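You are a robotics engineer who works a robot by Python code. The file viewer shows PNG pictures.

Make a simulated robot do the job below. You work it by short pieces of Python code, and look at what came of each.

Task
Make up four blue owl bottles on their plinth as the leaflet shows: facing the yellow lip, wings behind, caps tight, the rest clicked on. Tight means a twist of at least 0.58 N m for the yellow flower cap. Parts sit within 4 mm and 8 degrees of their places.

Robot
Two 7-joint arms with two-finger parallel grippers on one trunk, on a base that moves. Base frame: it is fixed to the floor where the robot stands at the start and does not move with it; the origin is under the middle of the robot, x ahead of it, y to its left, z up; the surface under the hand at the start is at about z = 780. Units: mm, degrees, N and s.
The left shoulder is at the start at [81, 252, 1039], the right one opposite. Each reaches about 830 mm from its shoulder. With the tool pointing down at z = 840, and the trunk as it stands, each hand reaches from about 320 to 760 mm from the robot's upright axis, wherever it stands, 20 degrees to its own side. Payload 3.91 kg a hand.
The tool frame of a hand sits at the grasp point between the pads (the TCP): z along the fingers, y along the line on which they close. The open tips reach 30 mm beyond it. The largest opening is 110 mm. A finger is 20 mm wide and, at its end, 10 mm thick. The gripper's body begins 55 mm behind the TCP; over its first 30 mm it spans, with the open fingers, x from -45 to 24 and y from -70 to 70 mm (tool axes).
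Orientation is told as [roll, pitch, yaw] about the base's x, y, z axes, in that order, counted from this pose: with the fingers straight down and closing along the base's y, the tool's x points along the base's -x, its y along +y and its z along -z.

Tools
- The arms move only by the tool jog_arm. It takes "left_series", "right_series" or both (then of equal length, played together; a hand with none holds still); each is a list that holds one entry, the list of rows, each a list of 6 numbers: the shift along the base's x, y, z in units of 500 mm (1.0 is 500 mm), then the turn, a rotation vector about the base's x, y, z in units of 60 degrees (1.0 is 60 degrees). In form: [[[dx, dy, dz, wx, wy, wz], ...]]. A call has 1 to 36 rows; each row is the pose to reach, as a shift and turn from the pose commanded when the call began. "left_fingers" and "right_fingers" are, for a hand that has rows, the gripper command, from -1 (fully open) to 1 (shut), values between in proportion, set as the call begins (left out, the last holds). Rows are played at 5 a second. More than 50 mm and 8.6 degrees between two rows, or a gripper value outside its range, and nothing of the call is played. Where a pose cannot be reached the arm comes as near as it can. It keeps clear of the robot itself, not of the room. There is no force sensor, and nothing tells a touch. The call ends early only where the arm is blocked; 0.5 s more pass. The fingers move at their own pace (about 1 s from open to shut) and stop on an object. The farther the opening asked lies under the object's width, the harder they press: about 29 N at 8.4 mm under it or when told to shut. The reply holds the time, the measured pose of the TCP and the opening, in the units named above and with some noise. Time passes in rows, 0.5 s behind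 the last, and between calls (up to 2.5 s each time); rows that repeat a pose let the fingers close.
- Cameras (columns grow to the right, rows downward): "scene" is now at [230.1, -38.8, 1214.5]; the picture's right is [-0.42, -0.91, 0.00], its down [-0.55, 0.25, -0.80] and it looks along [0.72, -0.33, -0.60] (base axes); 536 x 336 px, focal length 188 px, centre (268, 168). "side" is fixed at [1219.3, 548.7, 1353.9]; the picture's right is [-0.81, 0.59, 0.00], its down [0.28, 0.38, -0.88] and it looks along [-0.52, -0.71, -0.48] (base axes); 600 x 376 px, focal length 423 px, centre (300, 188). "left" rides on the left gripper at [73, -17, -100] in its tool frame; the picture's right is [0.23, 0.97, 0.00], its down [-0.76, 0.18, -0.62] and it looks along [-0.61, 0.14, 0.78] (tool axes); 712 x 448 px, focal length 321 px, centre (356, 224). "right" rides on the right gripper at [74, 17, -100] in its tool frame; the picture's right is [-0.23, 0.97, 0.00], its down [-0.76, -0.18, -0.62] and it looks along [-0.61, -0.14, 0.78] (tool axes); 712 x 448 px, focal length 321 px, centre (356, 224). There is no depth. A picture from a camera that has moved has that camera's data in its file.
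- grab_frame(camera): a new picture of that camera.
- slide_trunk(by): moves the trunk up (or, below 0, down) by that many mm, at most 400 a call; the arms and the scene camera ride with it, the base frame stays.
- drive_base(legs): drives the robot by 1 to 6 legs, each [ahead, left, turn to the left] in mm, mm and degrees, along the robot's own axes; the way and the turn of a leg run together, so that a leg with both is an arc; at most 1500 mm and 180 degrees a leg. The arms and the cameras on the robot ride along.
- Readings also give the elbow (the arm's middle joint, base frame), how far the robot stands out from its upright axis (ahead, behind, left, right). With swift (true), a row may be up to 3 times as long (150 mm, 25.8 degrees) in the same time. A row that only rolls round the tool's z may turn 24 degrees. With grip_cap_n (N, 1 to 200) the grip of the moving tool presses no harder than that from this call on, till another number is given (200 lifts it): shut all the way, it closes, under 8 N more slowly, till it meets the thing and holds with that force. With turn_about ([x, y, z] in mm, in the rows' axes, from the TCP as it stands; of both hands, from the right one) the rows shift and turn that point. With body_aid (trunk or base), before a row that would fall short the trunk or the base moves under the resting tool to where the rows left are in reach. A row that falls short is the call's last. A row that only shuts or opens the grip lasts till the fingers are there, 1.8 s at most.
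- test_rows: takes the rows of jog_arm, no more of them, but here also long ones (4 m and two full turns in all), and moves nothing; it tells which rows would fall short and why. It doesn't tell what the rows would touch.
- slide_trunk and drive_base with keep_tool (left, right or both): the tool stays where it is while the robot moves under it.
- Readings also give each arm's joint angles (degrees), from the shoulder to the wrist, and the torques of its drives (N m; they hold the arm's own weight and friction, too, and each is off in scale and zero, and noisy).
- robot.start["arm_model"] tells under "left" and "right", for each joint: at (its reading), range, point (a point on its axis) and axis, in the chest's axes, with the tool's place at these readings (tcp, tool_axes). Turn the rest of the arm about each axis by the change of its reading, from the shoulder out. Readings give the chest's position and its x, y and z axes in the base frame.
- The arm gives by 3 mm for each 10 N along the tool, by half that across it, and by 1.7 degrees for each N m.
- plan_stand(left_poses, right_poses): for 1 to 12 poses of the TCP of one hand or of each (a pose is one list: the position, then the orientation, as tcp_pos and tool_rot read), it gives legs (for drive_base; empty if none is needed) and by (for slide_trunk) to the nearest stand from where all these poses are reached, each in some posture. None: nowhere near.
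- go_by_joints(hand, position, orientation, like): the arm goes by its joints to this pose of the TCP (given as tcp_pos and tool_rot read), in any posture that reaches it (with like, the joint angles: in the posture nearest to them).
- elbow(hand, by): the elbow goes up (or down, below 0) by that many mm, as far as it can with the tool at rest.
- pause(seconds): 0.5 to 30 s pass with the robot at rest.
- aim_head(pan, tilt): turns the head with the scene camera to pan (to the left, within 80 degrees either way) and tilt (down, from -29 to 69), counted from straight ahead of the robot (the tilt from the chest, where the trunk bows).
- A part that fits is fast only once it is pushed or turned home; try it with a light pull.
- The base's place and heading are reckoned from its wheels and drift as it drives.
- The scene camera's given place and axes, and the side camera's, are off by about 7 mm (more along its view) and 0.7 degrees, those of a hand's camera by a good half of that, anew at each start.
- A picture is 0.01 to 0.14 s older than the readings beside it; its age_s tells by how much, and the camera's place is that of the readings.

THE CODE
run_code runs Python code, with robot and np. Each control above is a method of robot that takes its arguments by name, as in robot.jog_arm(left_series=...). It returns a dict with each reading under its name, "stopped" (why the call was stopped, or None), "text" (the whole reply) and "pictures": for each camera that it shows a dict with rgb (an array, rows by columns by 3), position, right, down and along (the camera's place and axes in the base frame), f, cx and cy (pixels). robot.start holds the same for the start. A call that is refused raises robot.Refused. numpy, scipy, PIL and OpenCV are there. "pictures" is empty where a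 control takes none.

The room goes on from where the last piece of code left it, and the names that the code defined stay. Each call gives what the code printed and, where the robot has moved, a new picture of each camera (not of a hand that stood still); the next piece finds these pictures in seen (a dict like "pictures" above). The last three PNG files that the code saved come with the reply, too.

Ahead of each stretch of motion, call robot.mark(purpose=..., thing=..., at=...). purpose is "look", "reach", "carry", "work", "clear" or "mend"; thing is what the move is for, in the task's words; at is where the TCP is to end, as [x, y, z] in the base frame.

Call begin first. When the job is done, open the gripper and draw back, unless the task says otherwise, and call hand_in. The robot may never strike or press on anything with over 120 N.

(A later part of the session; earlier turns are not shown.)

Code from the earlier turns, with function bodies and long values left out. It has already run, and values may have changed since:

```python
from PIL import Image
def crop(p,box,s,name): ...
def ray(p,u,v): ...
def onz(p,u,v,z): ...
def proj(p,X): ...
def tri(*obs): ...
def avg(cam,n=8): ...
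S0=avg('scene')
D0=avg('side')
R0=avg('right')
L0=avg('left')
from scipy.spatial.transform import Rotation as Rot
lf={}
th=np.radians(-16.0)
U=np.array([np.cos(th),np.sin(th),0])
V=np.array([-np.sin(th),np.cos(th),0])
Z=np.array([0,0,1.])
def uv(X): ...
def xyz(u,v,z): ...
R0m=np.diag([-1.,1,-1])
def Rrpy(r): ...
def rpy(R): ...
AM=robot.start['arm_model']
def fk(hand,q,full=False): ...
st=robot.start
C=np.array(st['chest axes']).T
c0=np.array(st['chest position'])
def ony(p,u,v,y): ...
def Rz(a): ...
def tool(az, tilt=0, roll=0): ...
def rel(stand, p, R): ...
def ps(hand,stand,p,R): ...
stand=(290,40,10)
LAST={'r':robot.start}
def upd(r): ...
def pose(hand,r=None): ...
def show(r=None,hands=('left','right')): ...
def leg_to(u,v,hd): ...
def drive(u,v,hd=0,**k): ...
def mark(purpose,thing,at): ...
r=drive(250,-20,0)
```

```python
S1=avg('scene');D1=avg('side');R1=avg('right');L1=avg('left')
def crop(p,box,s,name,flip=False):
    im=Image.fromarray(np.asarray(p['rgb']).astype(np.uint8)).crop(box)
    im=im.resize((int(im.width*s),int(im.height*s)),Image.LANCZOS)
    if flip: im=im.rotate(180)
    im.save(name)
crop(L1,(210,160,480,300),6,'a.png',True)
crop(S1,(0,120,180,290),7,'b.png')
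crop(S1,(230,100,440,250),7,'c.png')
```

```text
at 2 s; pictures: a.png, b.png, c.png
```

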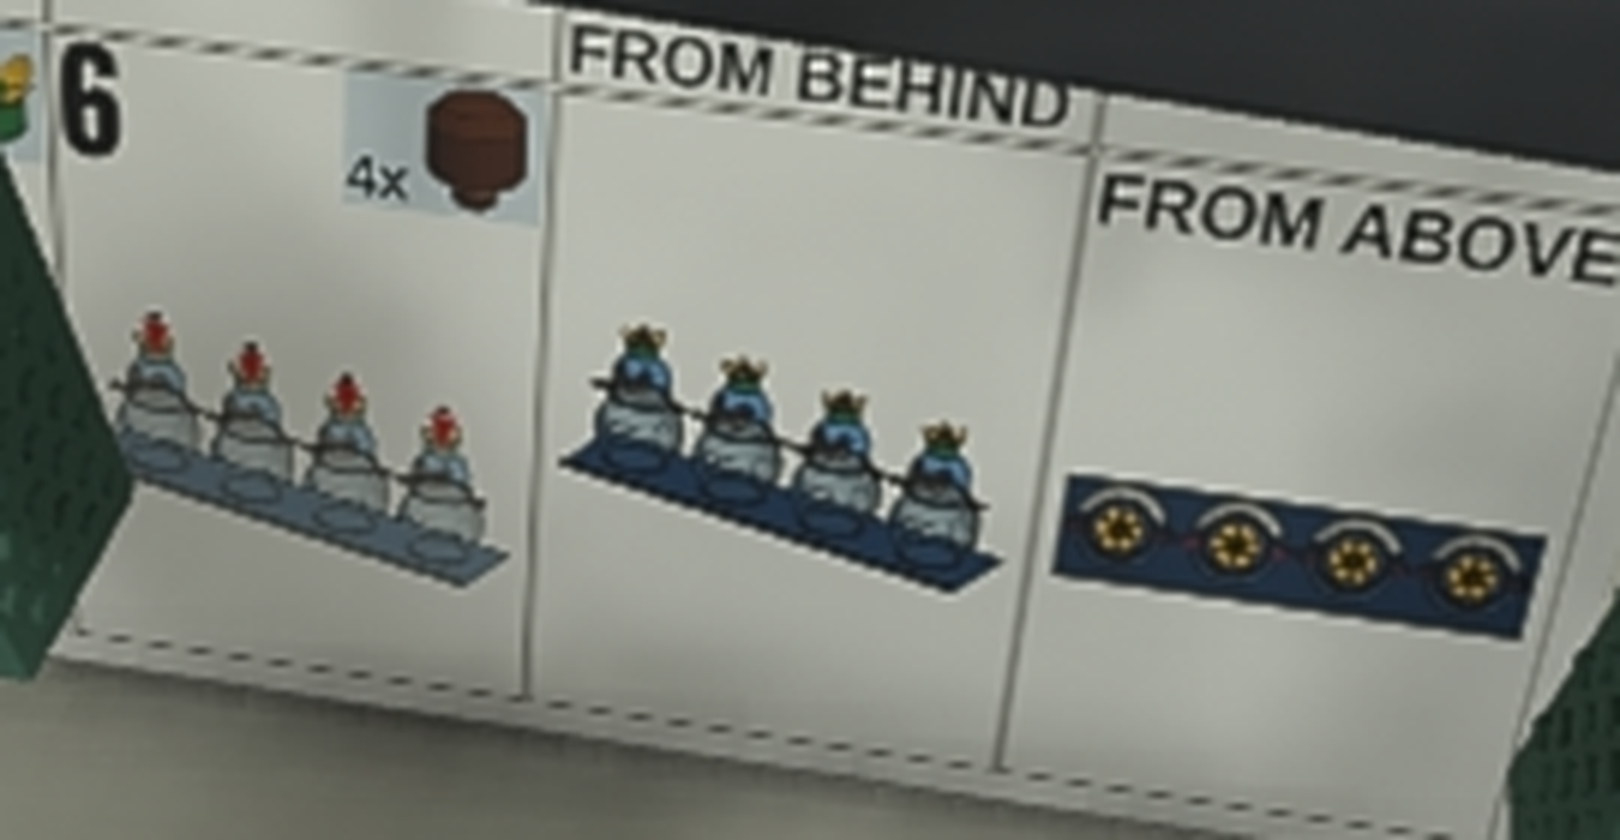

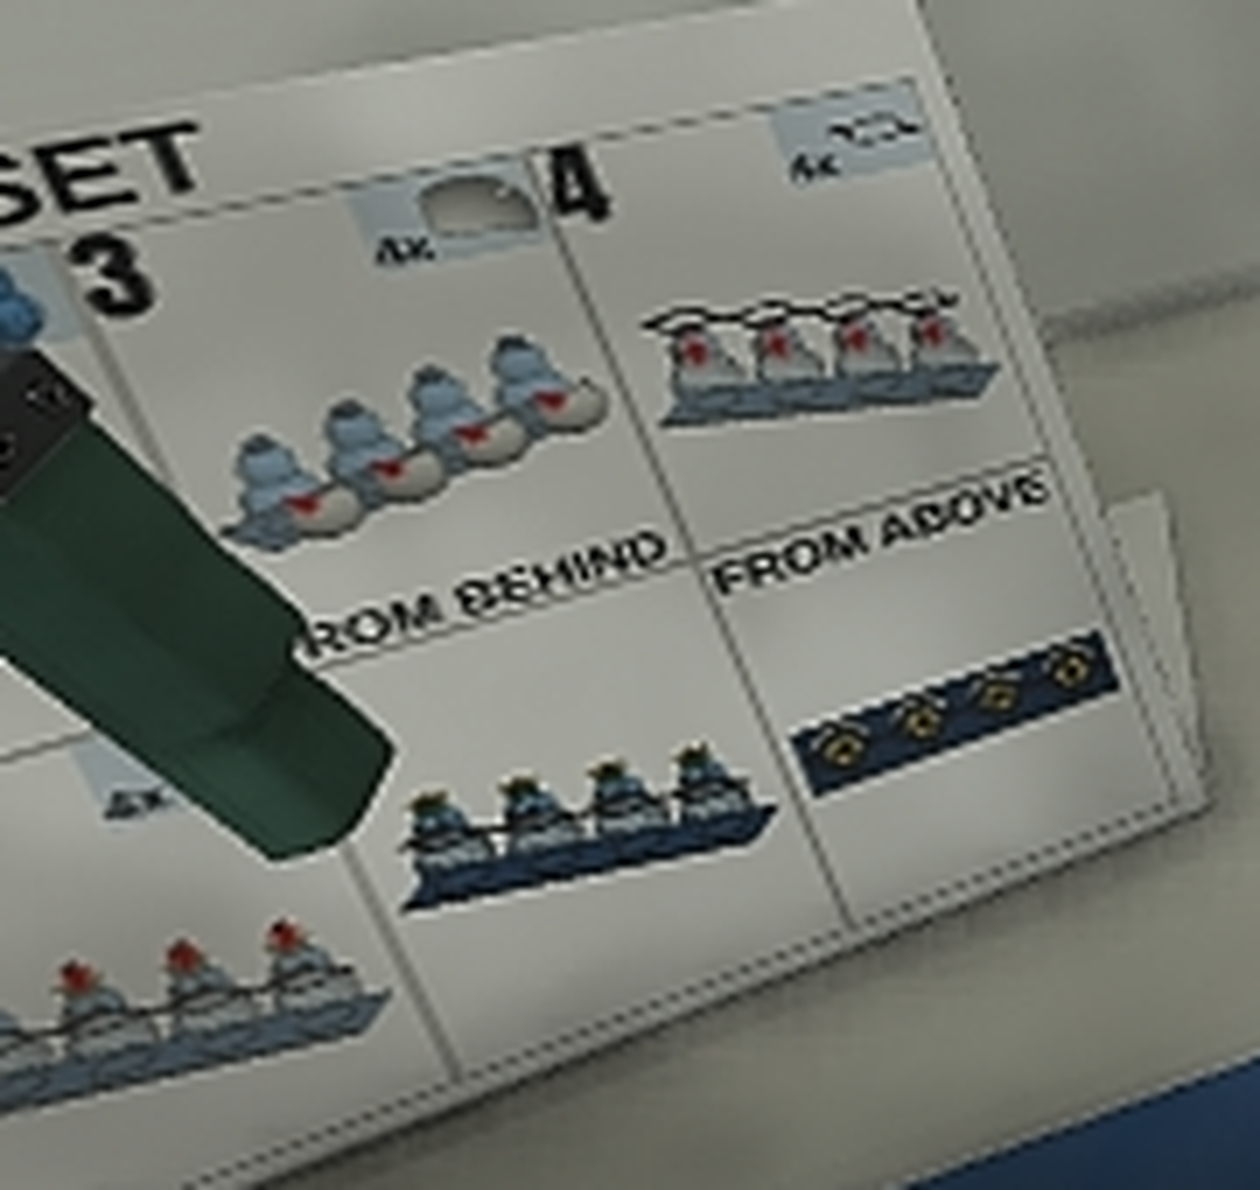

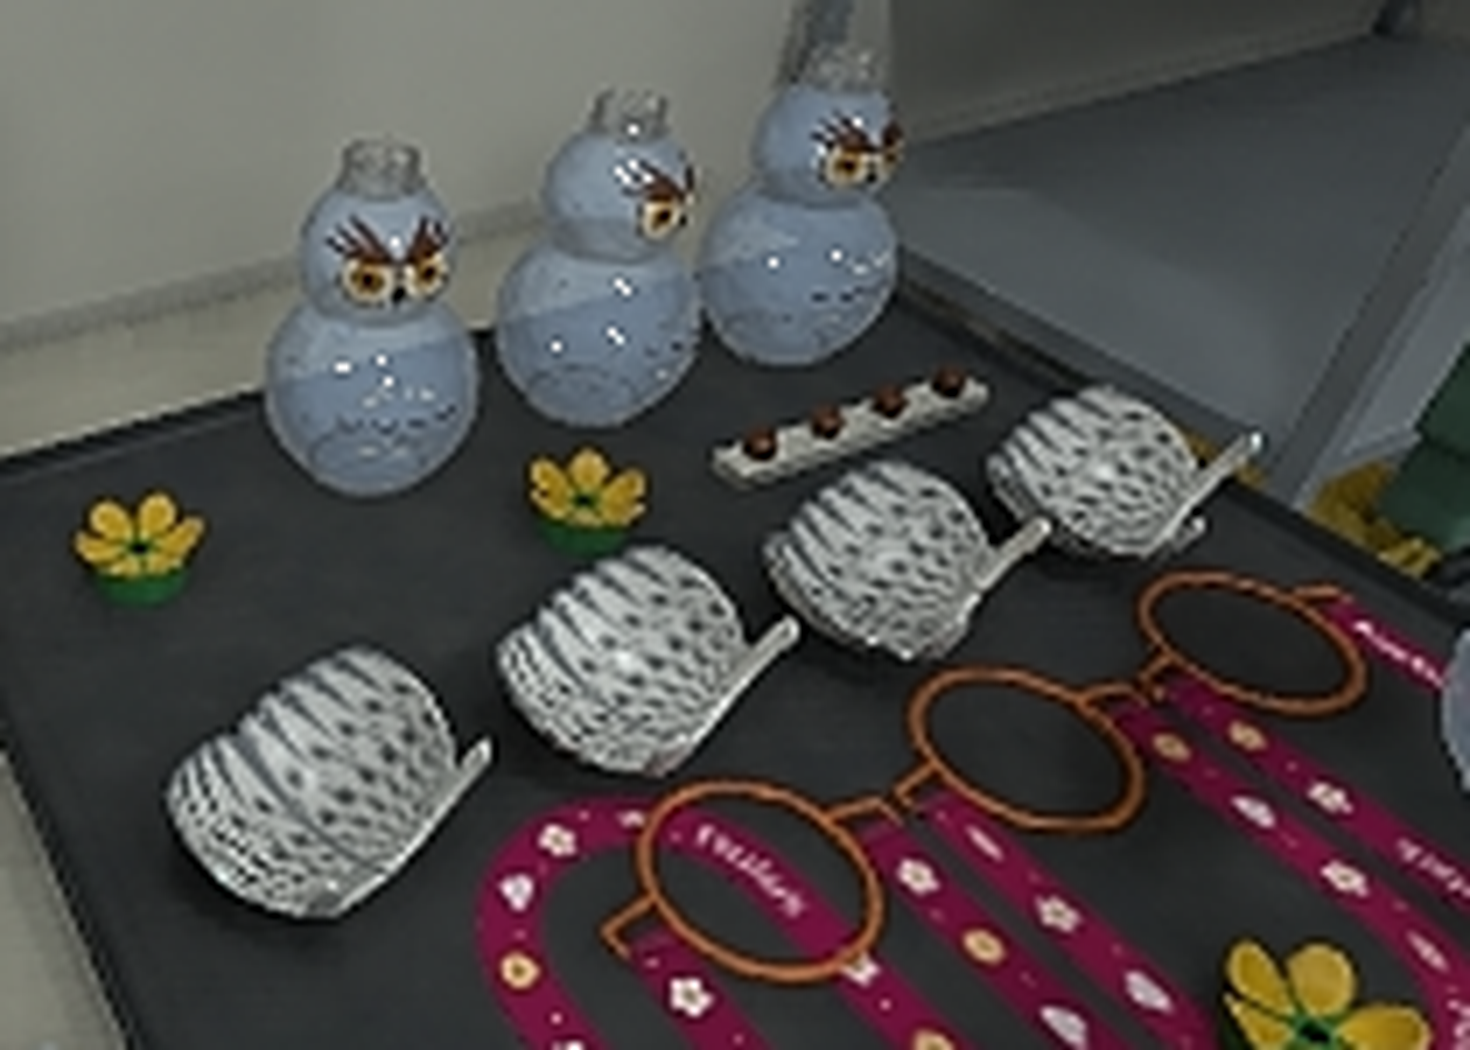

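```python
crop(R1,(230,150,712,320),3.5,'a.png',True)
crop(R1,(20,0,330,230),4.5,'b.png',True)
crop(D1,(200,100,285,185),12,'c.png')
```

```text
at 2 s; pictures: a.png, b.png, c.png
```

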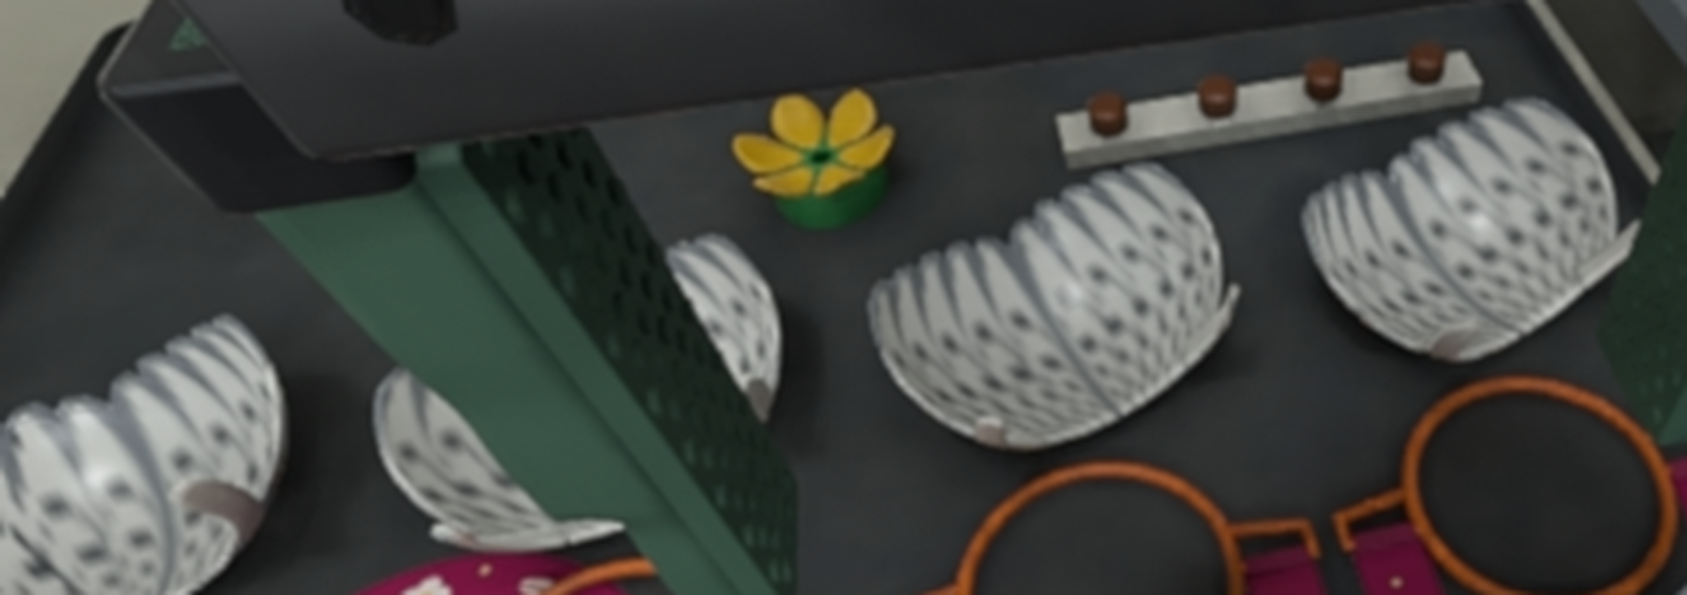

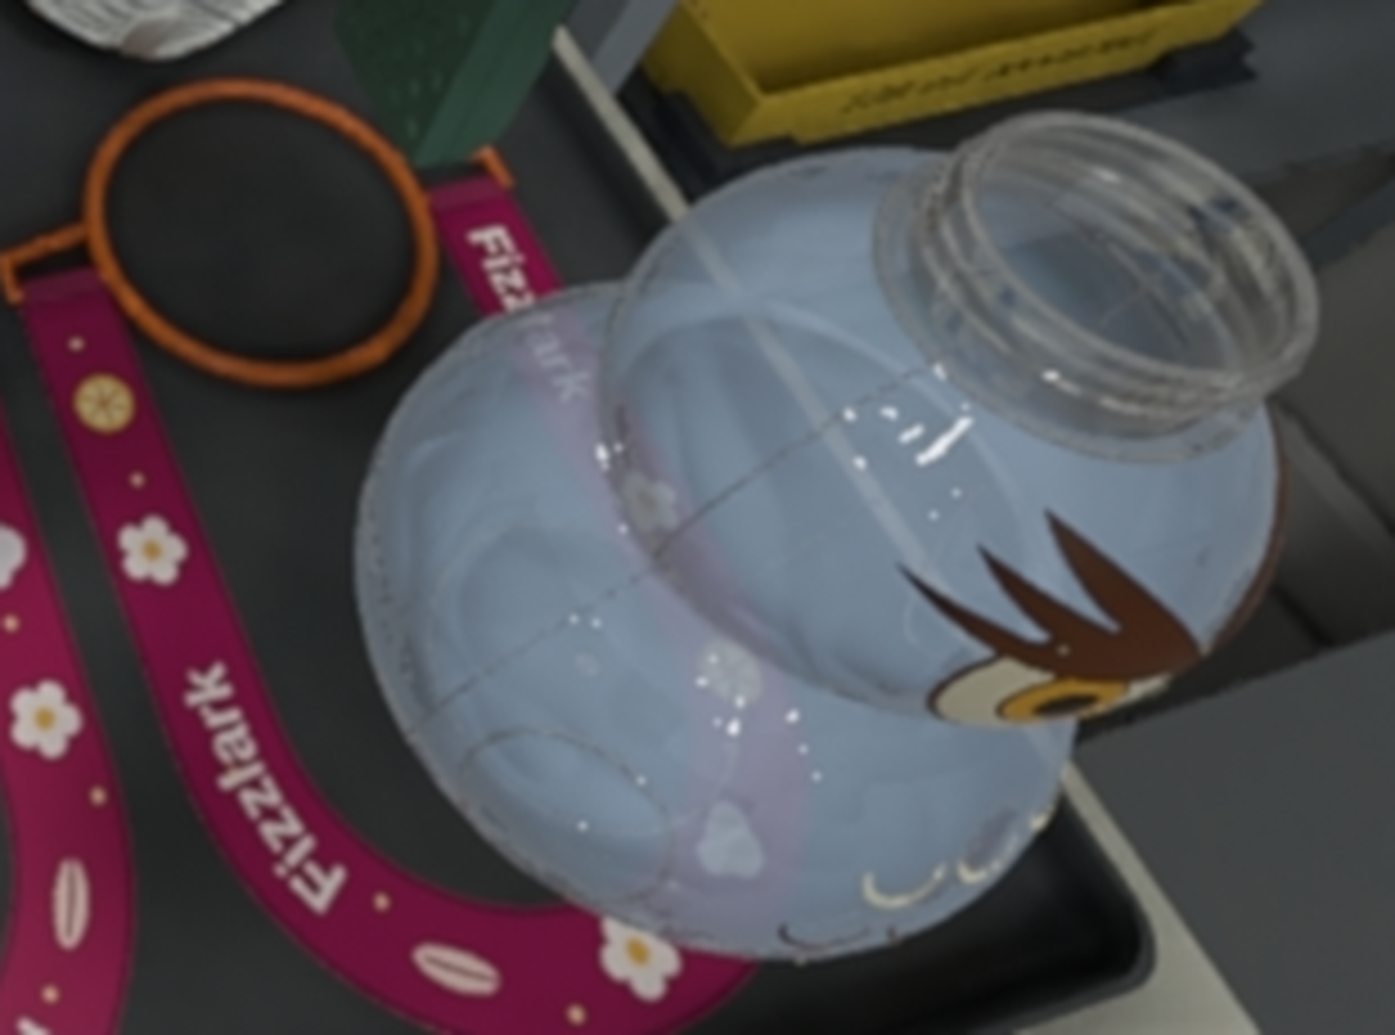

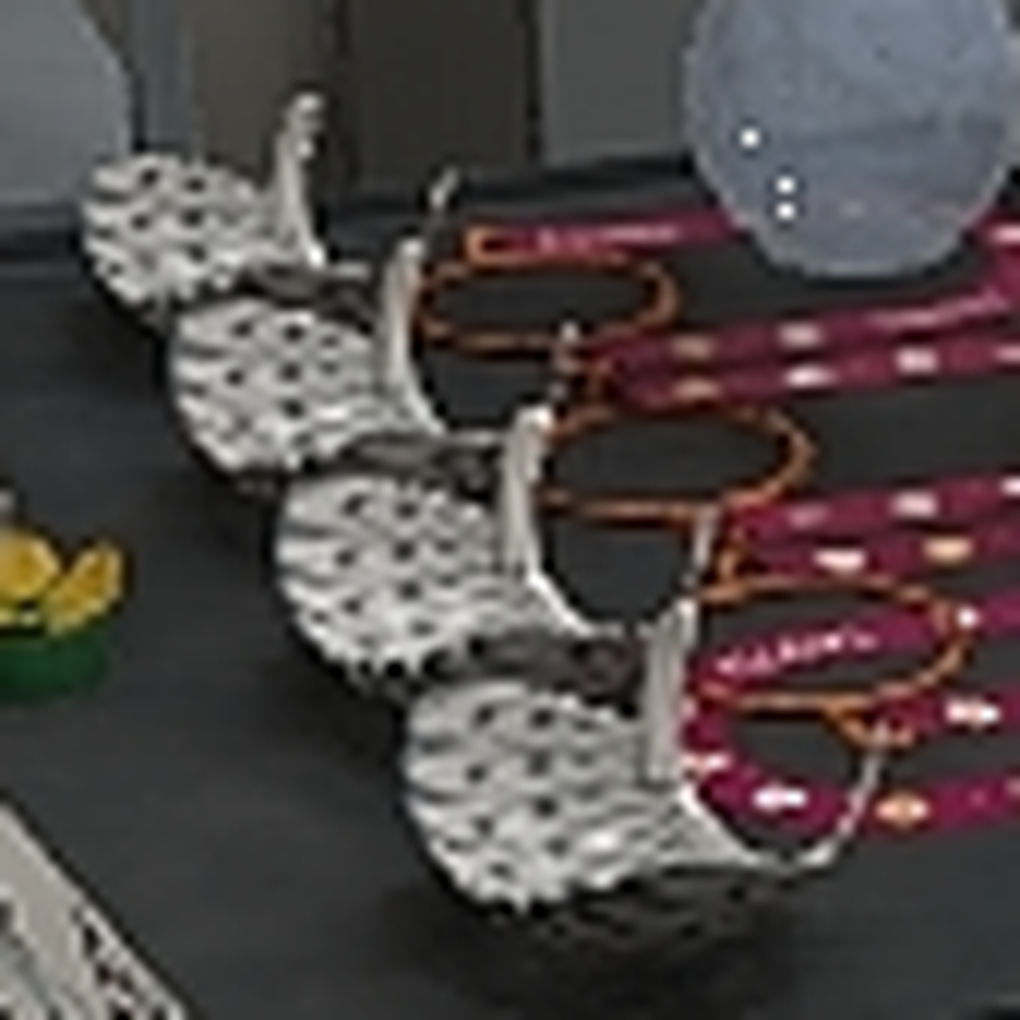

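```python
crop(D1,(240,0,400,180),6,'a.png')
crop(S1,(400,10,536,230),5,'b.png')
for n,(u,v) in dict(lb1=(230,154.5),lb2=(543,202),r1=(571,104),r2=(449,63),r3=(311,24),pl_bl=(582.5,170),pl_br=(77,23),pl_fl=(681,56)).items():
    print(n,uv(onz(L1,u,v,783)))
for k in lf: print(k,uv(lf[k][0]))
```

```text
lb1 [834.8  46.8 783. ]
lb2 [807.5 465.3 783. ]
r1 [682.2 417.7 783. ]
r2 [675.2 267.9 783. ]
r3 [674.3 123.7 783. ]
pl_bl [751.6 485.3 783. ]
pl_br [726.5 -96.6 783. ]
pl_fl [613.5 496.2 783. ]
tl [ 958.7  469.2 1047.2]
tr [ 982.7   51.8 1047.7]
bl [807.2 454.5 788.3]
at 2 s; pictures: a.png, b.png
```

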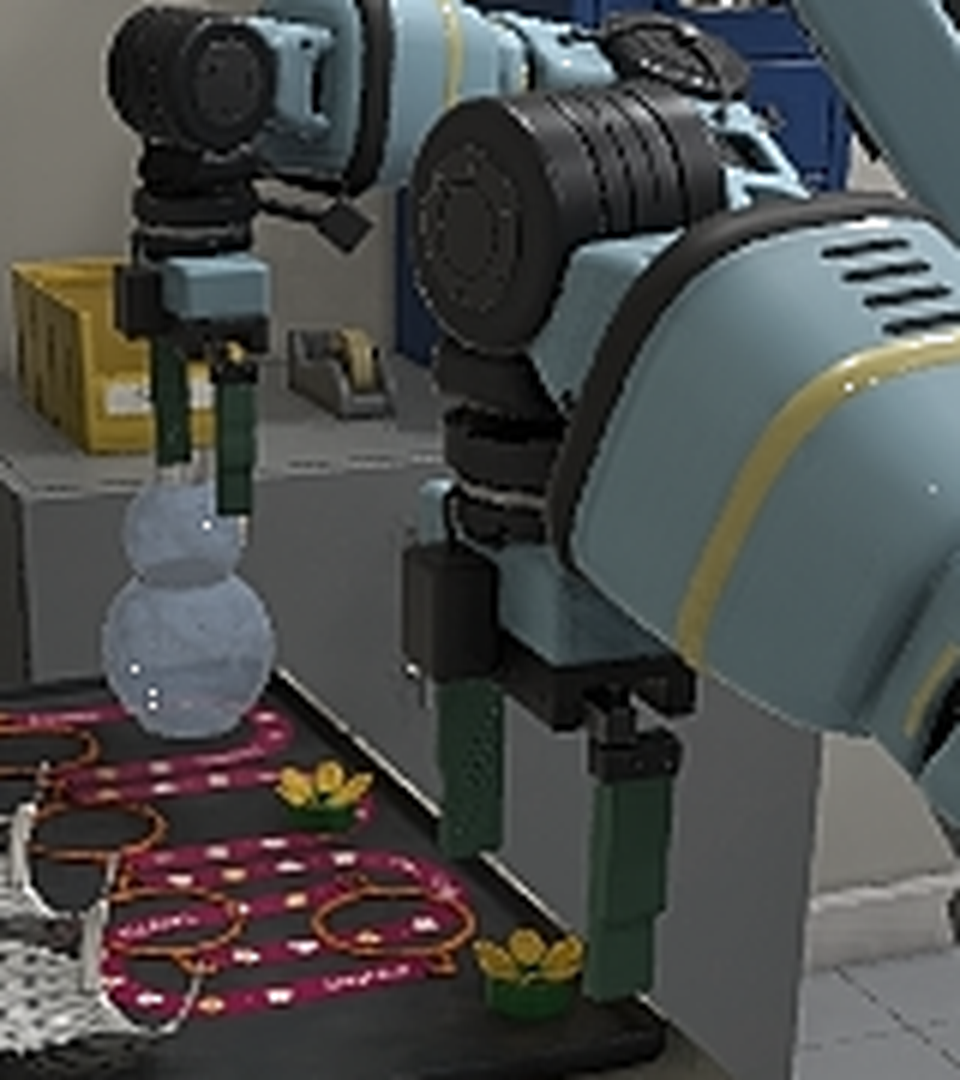

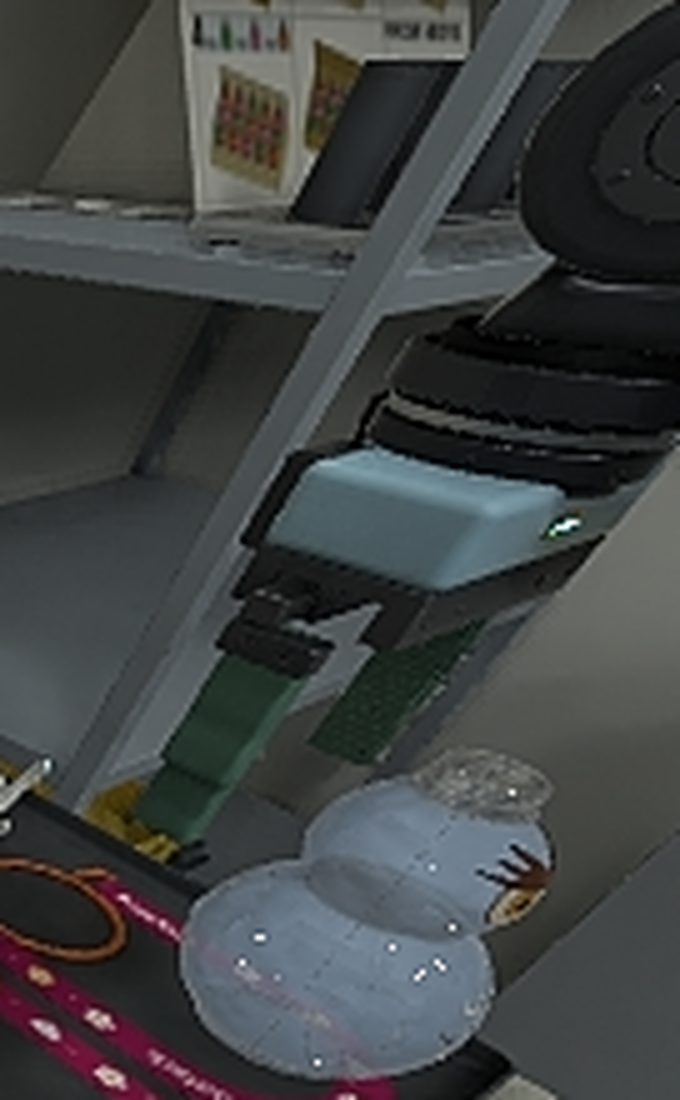

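```python
from scipy.ndimage import gaussian_filter1d
def dense(p0,R0,wps,blend=0.6):
    P=[np.array(p0,float)]+[np.array(w[0],float) for w in wps]; Rs=[R0]+[w[1] for w in wps]
    pts=[P[0]];q=[Rot.from_matrix(R0).as_quat()]
    for i in range(len(wps)):
        rv=Rot.from_matrix(Rs[i+1]@Rs[i].T).as_rotvec()
        vmax=wps[i][2] if len(wps[i])>2 else 44.     # mm per row on this stretch
        wmax=wps[i][3] if len(wps[i])>3 else 7.6
        c=max(np.linalg.norm(P[i+1]-P[i])/vmax,np.degrees(np.linalg.norm(rv))/wmax)
        n=max(1,int(np.ceil(c*20)))
        for k in range(1,n+1):
            pts.append(P[i]+(P[i+1]-P[i])*k/n)
            qq=(Rot.from_rotvec(rv*k/n)*Rot.from_matrix(Rs[i])).as_quat()
            q.append(qq if qq@q[-1]>0 else -qq)
    A=np.hstack([np.array(pts),np.array(q)])
    pad=int(round(blend*20*2))
    if pad>0:
        A=np.vstack([np.repeat(A[:1],pad,0),A,np.repeat(A[-1:],pad,0)])
        A=gaussian_filter1d(A,blend*20,axis=0,mode='nearest',truncate=2.0)
    return A
def rows_from(A,p0,R0,n,about=None):
    t=np.linspace(0,len(A)-1,n+1)[1:]
    B=np.stack([np.interp(t,np.arange(len(A)),A[:,j]) for j in range(7)],1)
    out=[];prev=np.zeros(3)
    for b in B:
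        rv=(Rot.from_quat(b[3:])*Rot.from_matrix(R0).inv()).as_rotvec(); a=np.linalg.norm(rv)
        if a>1e-6:
            alt=rv*(1-2*np.pi/a)
            if np.linalg.norm(alt-prev)<np.linalg.norm(rv-prev): rv=alt
        prev=rv
        out.append([float(x) for x in list((b[:3]-p0)/500)+list(np.degrees(rv)/60)])
    return out
def mkrows(blend=0.5,start=None,hold=0,**hw):
    D={h:((start or {}).get(h) or pose(h)) for h in hw if hw[h] is not None}
    A={h:dense(*D[h],hw[h],blend) for h in D}
    n=max(max(1,int(np.ceil((len(a)-1)/20))) for a in A.values())
    out={}
    for h in D:
        r=rows_from(A[h],*D[h],n); out[h+'_series']=[r+[r[-1]]*hold]
    return out
def test(**k):
    rows=mkrows(**k); n=len(list(rows.values())[0][0])
    if n>36:
        idx=np.unique(np.linspace(0,n-1,36).round().astype(int)); rows={a:[[b[0][i] for i in idx]] for a,b in rows.items()}
    print(n,'rows:',robot.test_rows(**rows)['text'])
def wid(w): return float(np.clip(1-2*w/110.,-1,1))
def move(left=None,right=None,lw=None,rw=None,blend=0.5,hold=0,start=None,quiet=False,**k):
    rows=mkrows(left=left,right=right,blend=blend,hold=hold,start=start)
    if lw is not None: k['left_fingers']=wid(lw)
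    if rw is not None: k['right_fingers']=wid(rw)
    n=len(list(rows.values())[0][0])
    assert n<=36,n
    r=upd(robot.jog_arm(**rows,**k))
    if not quiet: show(r,[h for h,w in (('left',left),('right',right)) if w is not None])
    return r
# nominal hand camera mounts (tool frame), from the given data
MOUNT={}
for h in ('left','right'):
    p,R=pose(h,robot.start); c=robot.start['pictures'][h]
    MOUNT[h]=(R.T@(c['position']-p),R.T@np.stack([c['right'],c['down'],c['along']],1)); print(h,MOUNT[h][0],np.round(MOUNT[h][1].T,3).tolist())
LBL=xyz(807.5,460,785); LA=xyz(834.8,46.8,783)-xyz(807.5,465.3,783); LA/=np.linalg.norm(LA)
LB=lf['tl'][0]-lf['bl'][0]; LB-=LA*(LB@LA); LB/=np.linalg.norm(LB); LN=np.cross(LA,LB)
print(LA,LB,LN)
def look_pose(h,target,dist,R,px=(345,140)):
    d=MOUNT[h][1]@np.array([(px[0]-356)/321.3,(px[1]-224)/321.3,1]); d/=np.linalg.norm(d)
    return target-R@d*dist-R@MOUNT[h][0],R
Rl=tool(-5,38)
pA=look_pose('left',LBL+LA*312+LB*215,190,Rl); pB=look_pose('left',LBL+LA*312+LB*75,190,Rl,(345,100))
for p,R in (pA,pB):
    print(uv(p),'tip clearance',[(p+R@np.array([sx,sy,30])-LBL)@LN for sx in(-10,10) for sy in(-65,65)])
test(left=[pA,pB])
```

```text
left [  73.5  -17.6 -101. ] [[0.227, 0.974, -0.001], [-0.763, 0.177, -0.622], [-0.605, 0.142, 0.783]]
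right [  74.2   17.  -101. ] [[-0.229, 0.973, 0.001], [-0.761, -0.179, -0.623], [-0.607, -0.144, 0.782]]
[-0.2 -1.   0. ] [ 0.5 -0.1  0.9] [-0.8  0.2  0.5]
[ 890.5  166.  1026.2] tip clearance [np.float64(44.532355076000364), np.float64(27.51750418734924), np.float64(51.722481292421506), np.float64(34.70763040377047)]
[830.8 164.8 923.5] tip clearance [np.float64(43.88268584454814), np.float64(26.86783495589701), np.float64(51.07281206096928), np.float64(34.05796117231824)]
10 rows: every row is in reach
at 2 s; pictures: scene, side
```

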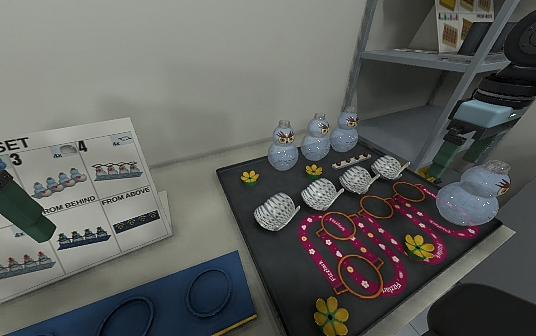

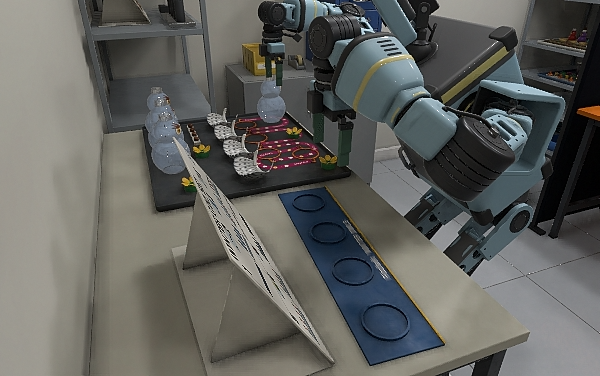

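```python
Rl=tool(0,38)
pA=look_pose('left',LBL+LA*305+LB*222,193,Rl); pB=look_pose('left',LBL+LA*305+LB*75,193,Rl,(345,100))
print([(pA[0]+Rl@np.array([sx,sy,30])-LBL)@LN for sx in(-10,10) for sy in(-65,65)])
mark('look','leaflet',pA[0])
r=move(left=[pA])
L2=avg('left')
crop(L2,(130,0,560,300),3.6,'a.png',True)
```

```text
[np.float64(43.30197520243864), np.float64(36.00655130377649), np.float64(50.620778667384336), np.float64(43.32535476872209)]
t 4.1 stopped None base [226.2, -87.0, -15.9] chest [292.2, -104.8, 1048.3]
  left uvz [ 891.7  167.3 1033.8] rot [0.3, -38.1, -16.3] w 110.0 q [137.8, 37.0, -84.2, 95.2, -109.9, 82.9, -122.1] tq [15.76, -1.25, 8.22, 0.14, -0.57, -0.53, 0.05]
at 4 s; pictures: scene, left, side, a.png
```

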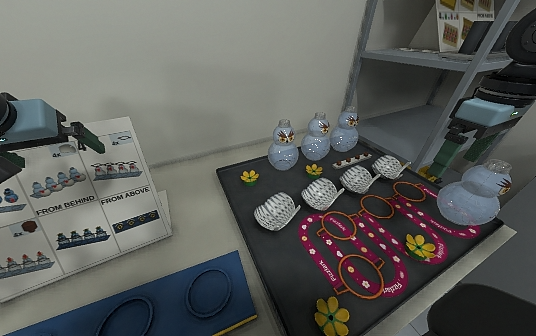

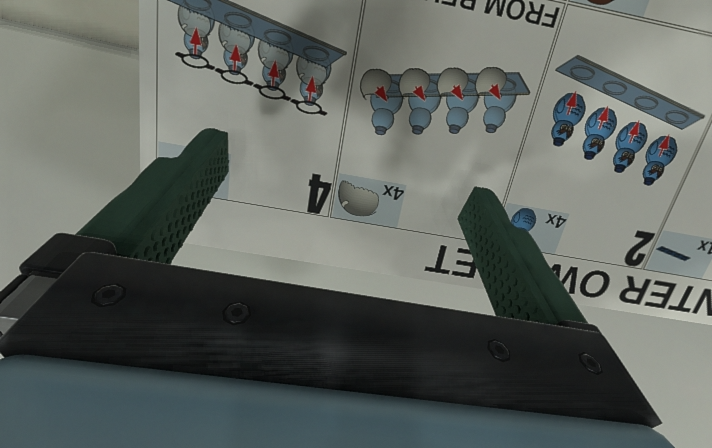

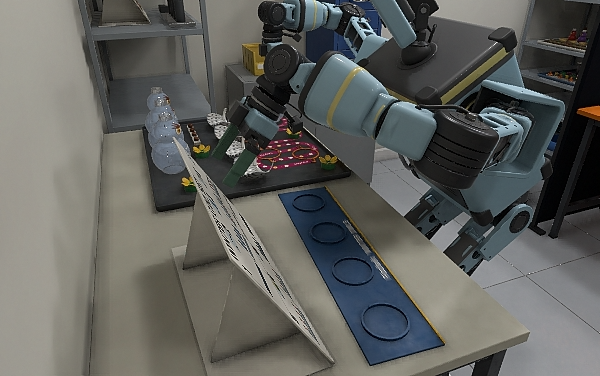

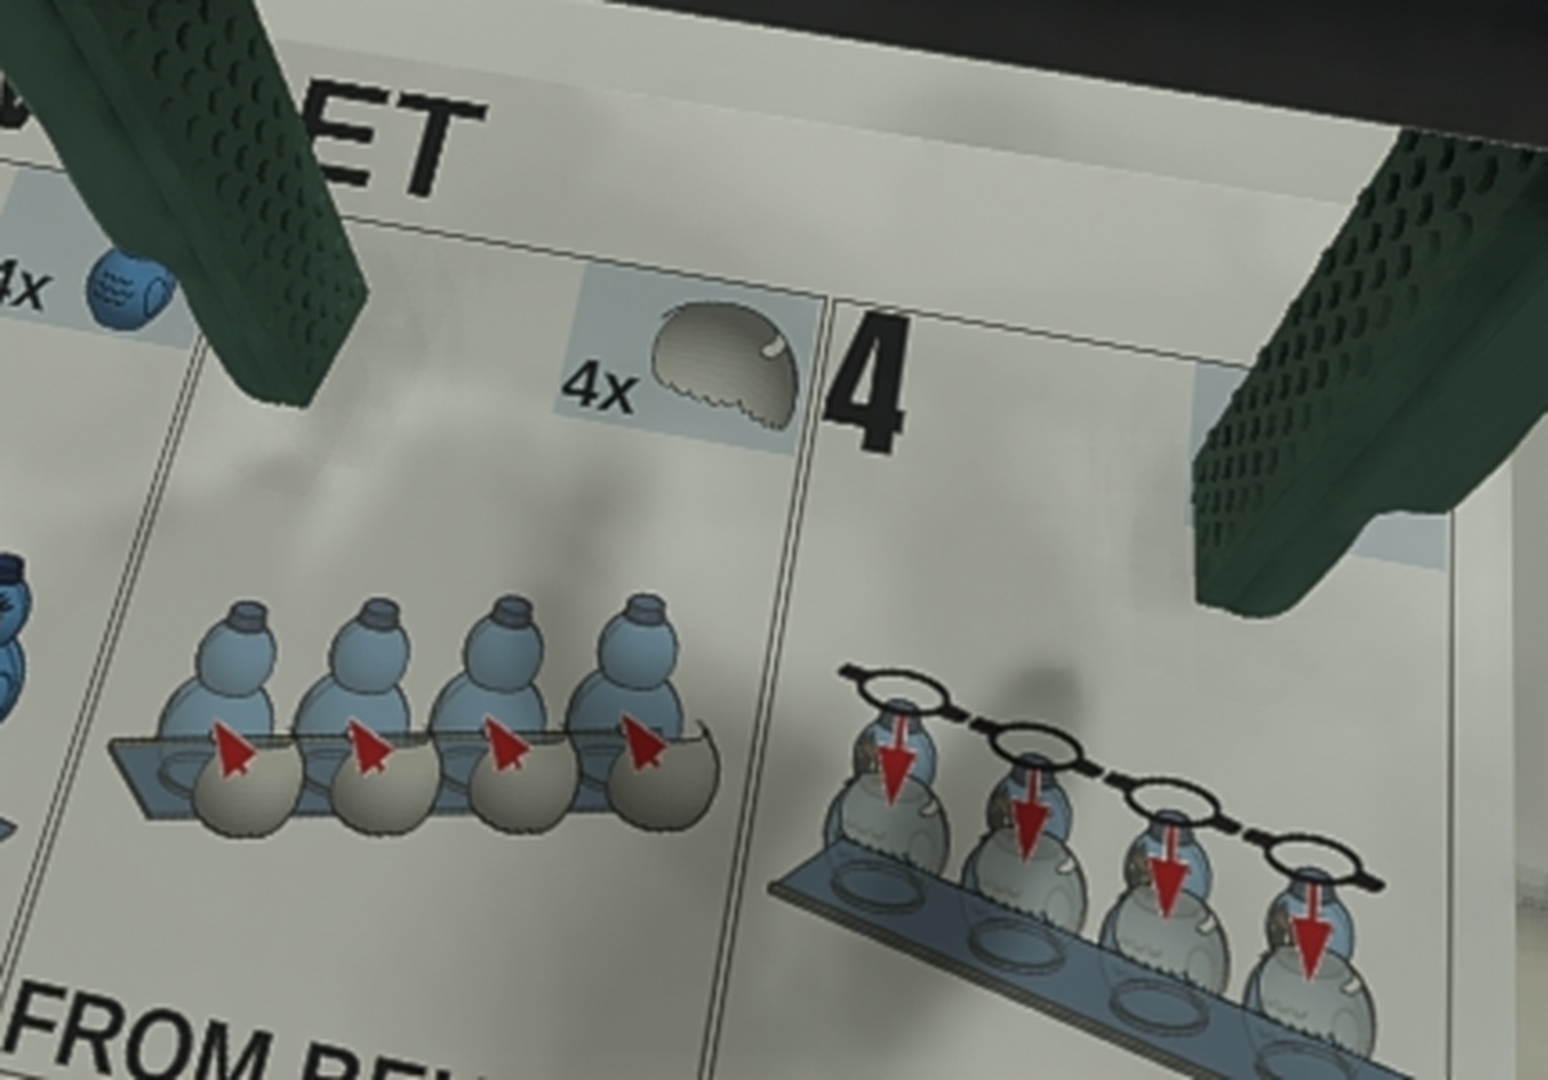

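```python
crop(L2,(165,0,355,125),8,'a.png',True)
crop(L2,(330,55,540,230),7,'b.png',True)
crop(L2,(540,45,712,200),8,'c.png',True)
```

```text
at 4 s; pictures: a.png, b.png, c.png
```

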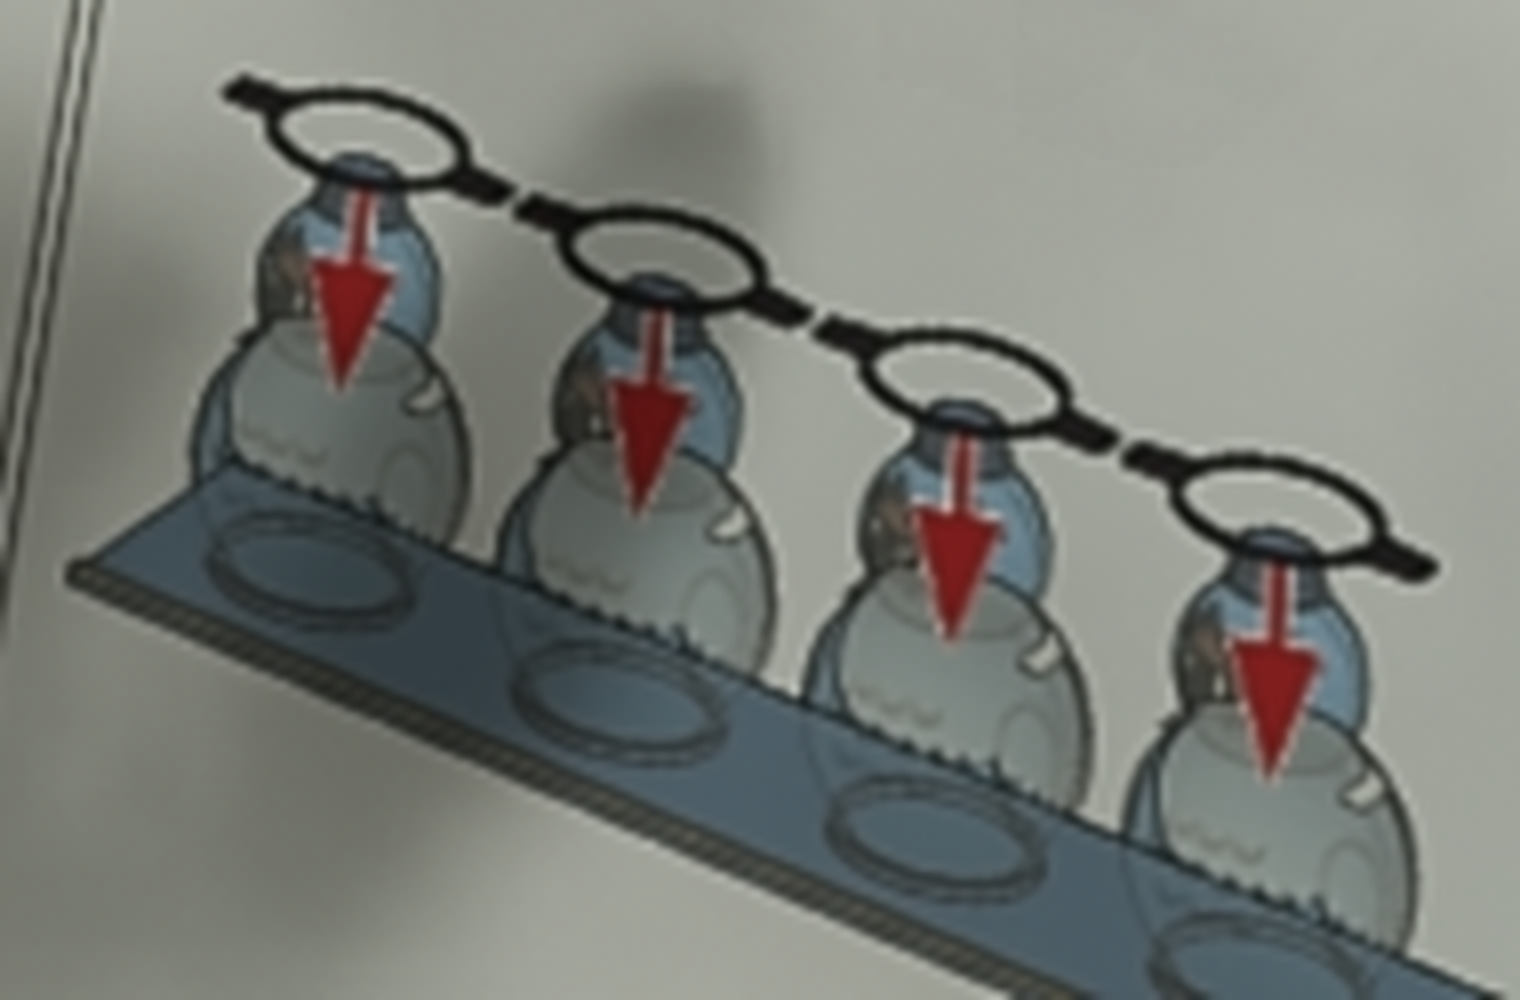

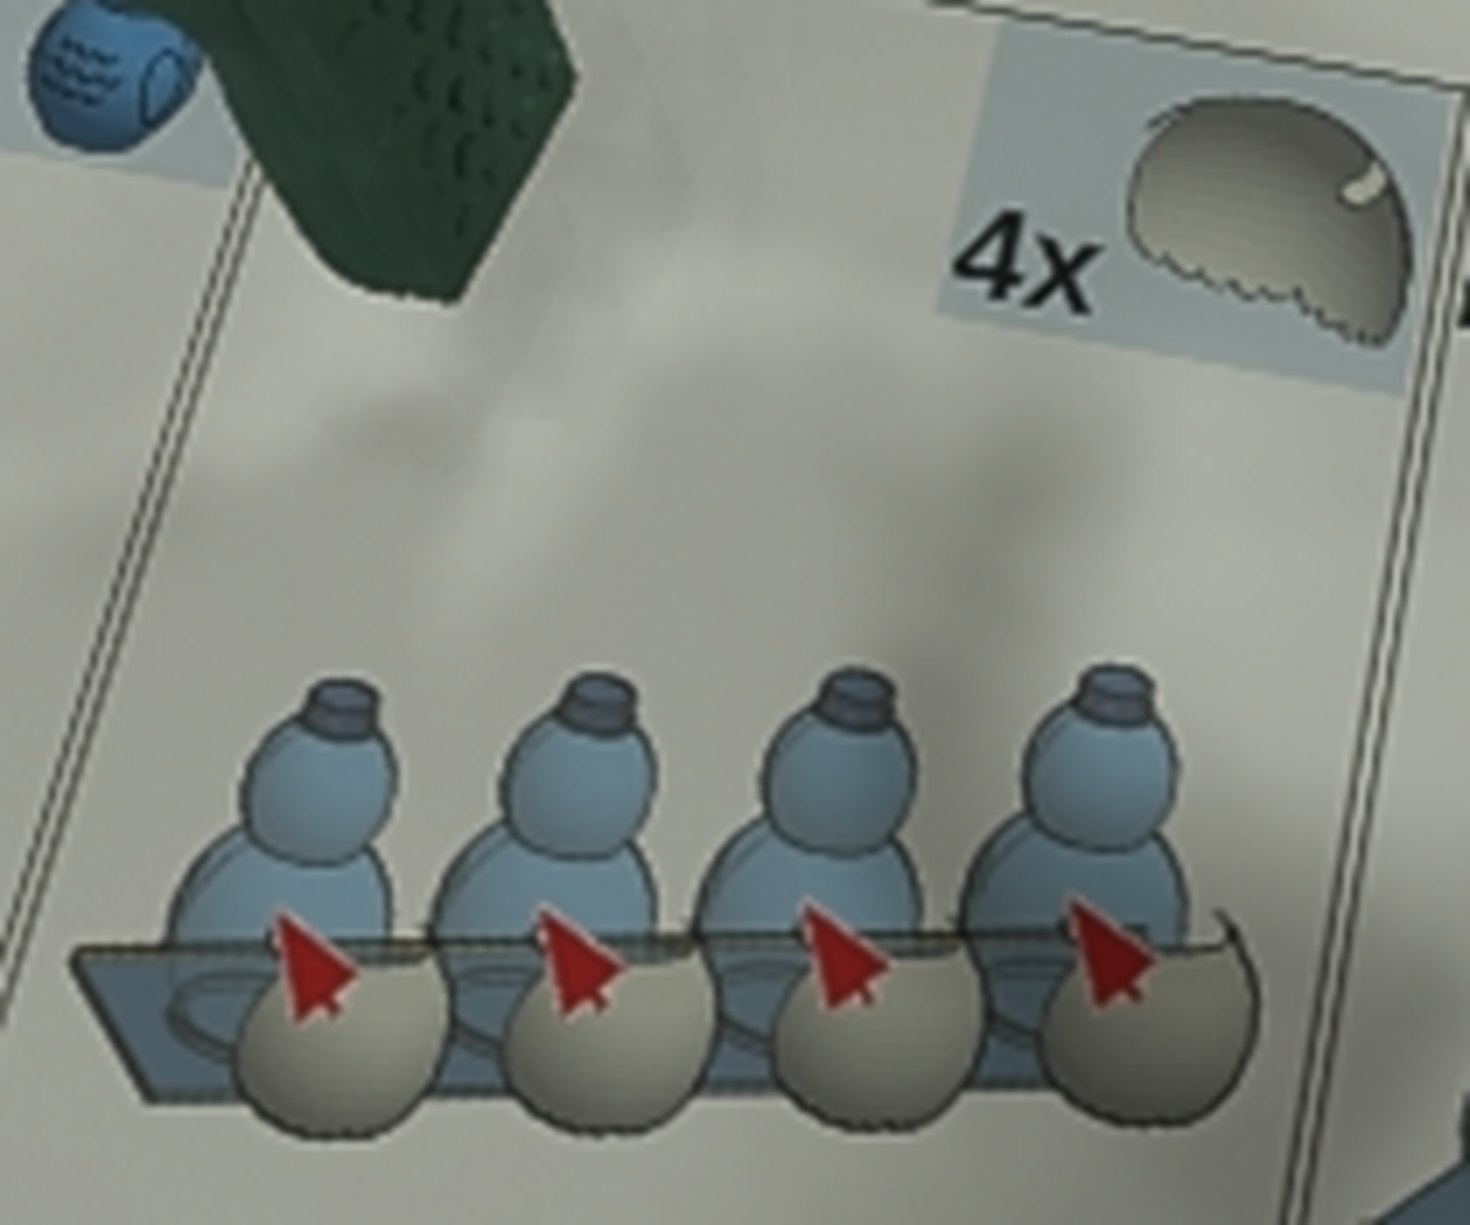

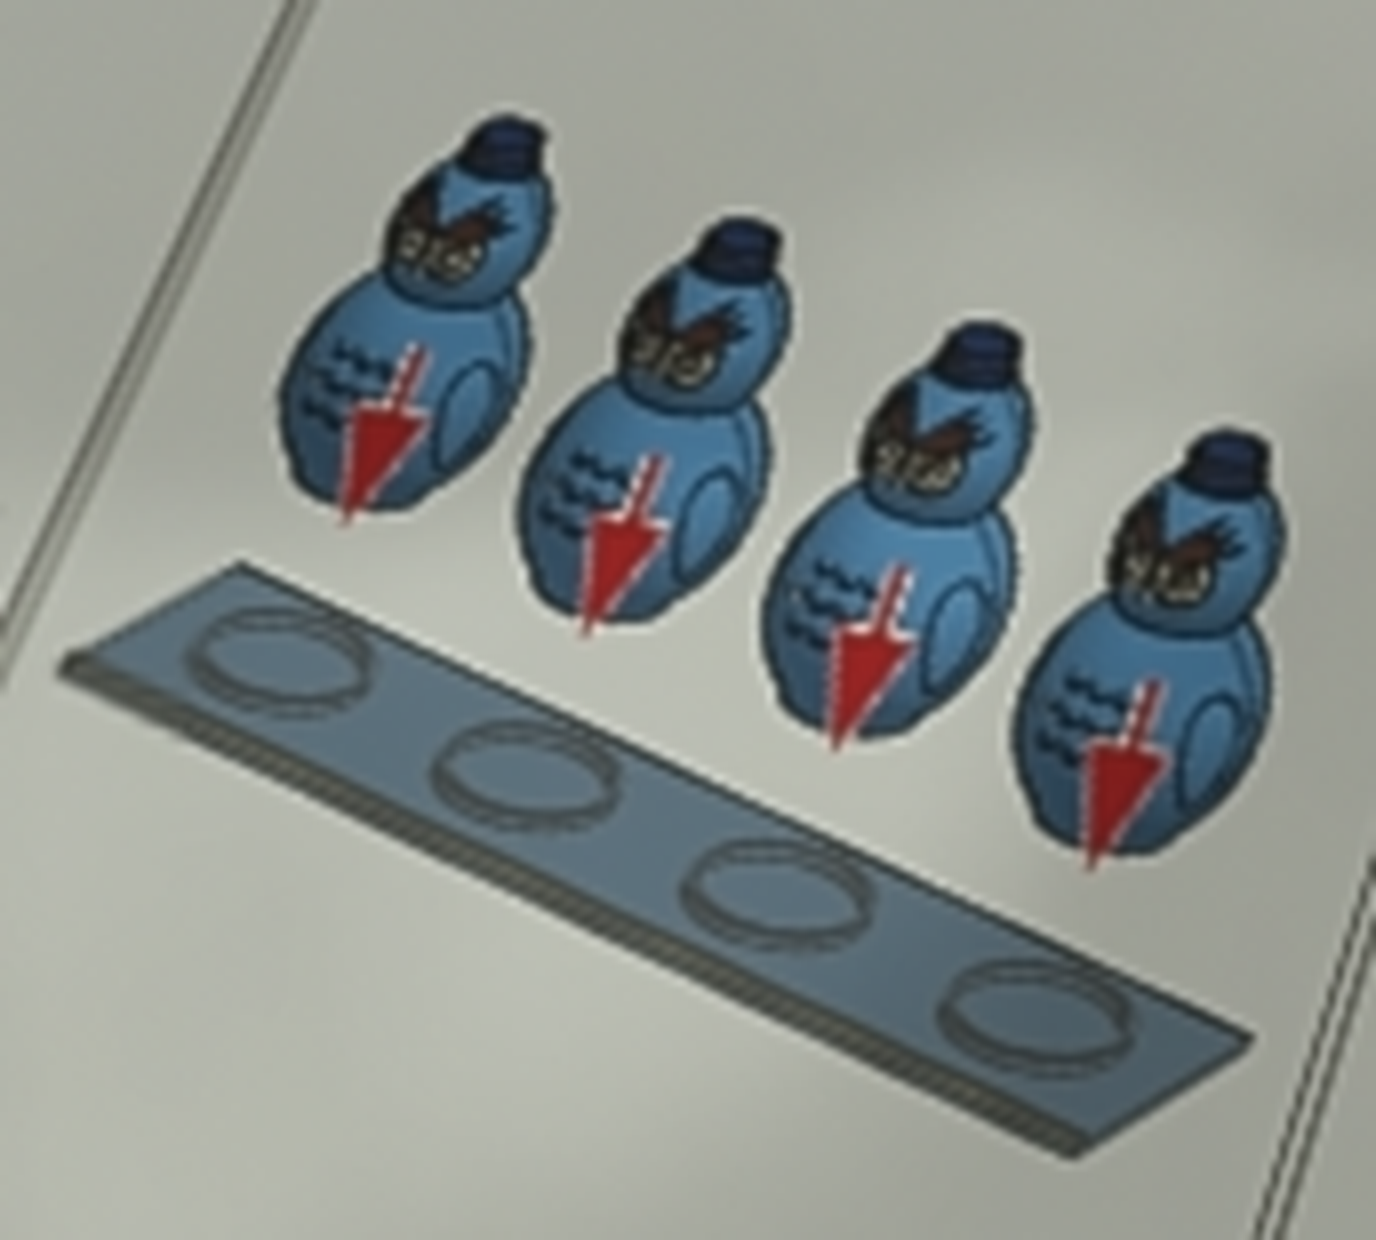

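```python
pB=look_pose('left',LBL+LA*305+LB*75,190,Rl,(345,90))
print(uv(pB[0]),[(pB[0]+Rl@np.array([sx,sy,30])-LBL)@LN for sx in(-10,10) for sy in(-65,65)])
mark('look','leaflet',pB[0])
r=move(left=[pB])
L3=avg('left')
crop(L3,(160,20,350,130),8,'a.png',True)
crop(L3,(340,40,530,170),8,'b.png',True)
crop(L3,(520,50,712,220),8,'c.png',True)
```

```text
[832.2 169.7 927.6] [np.float64(39.43584651903783), np.float64(32.14042262037567), np.float64(46.75464998398351), np.float64(39.45922608532127)]
t 5.6 stopped None base [226.2, -87.1, -15.9] chest [292.2, -104.8, 1048.3]
  left uvz [831.7 171.3 928.3] rot [-0.3, -38.1, -15.8] w 110.0 q [128.4, 45.4, -88.2, 115.0, -120.6, 80.0, -108.3] tq [14.75, -1.89, 8.25, -0.26, -0.52, -0.26, -0.03]
at 6 s; pictures: scene, left, side, a.png, b.png, c.png
```

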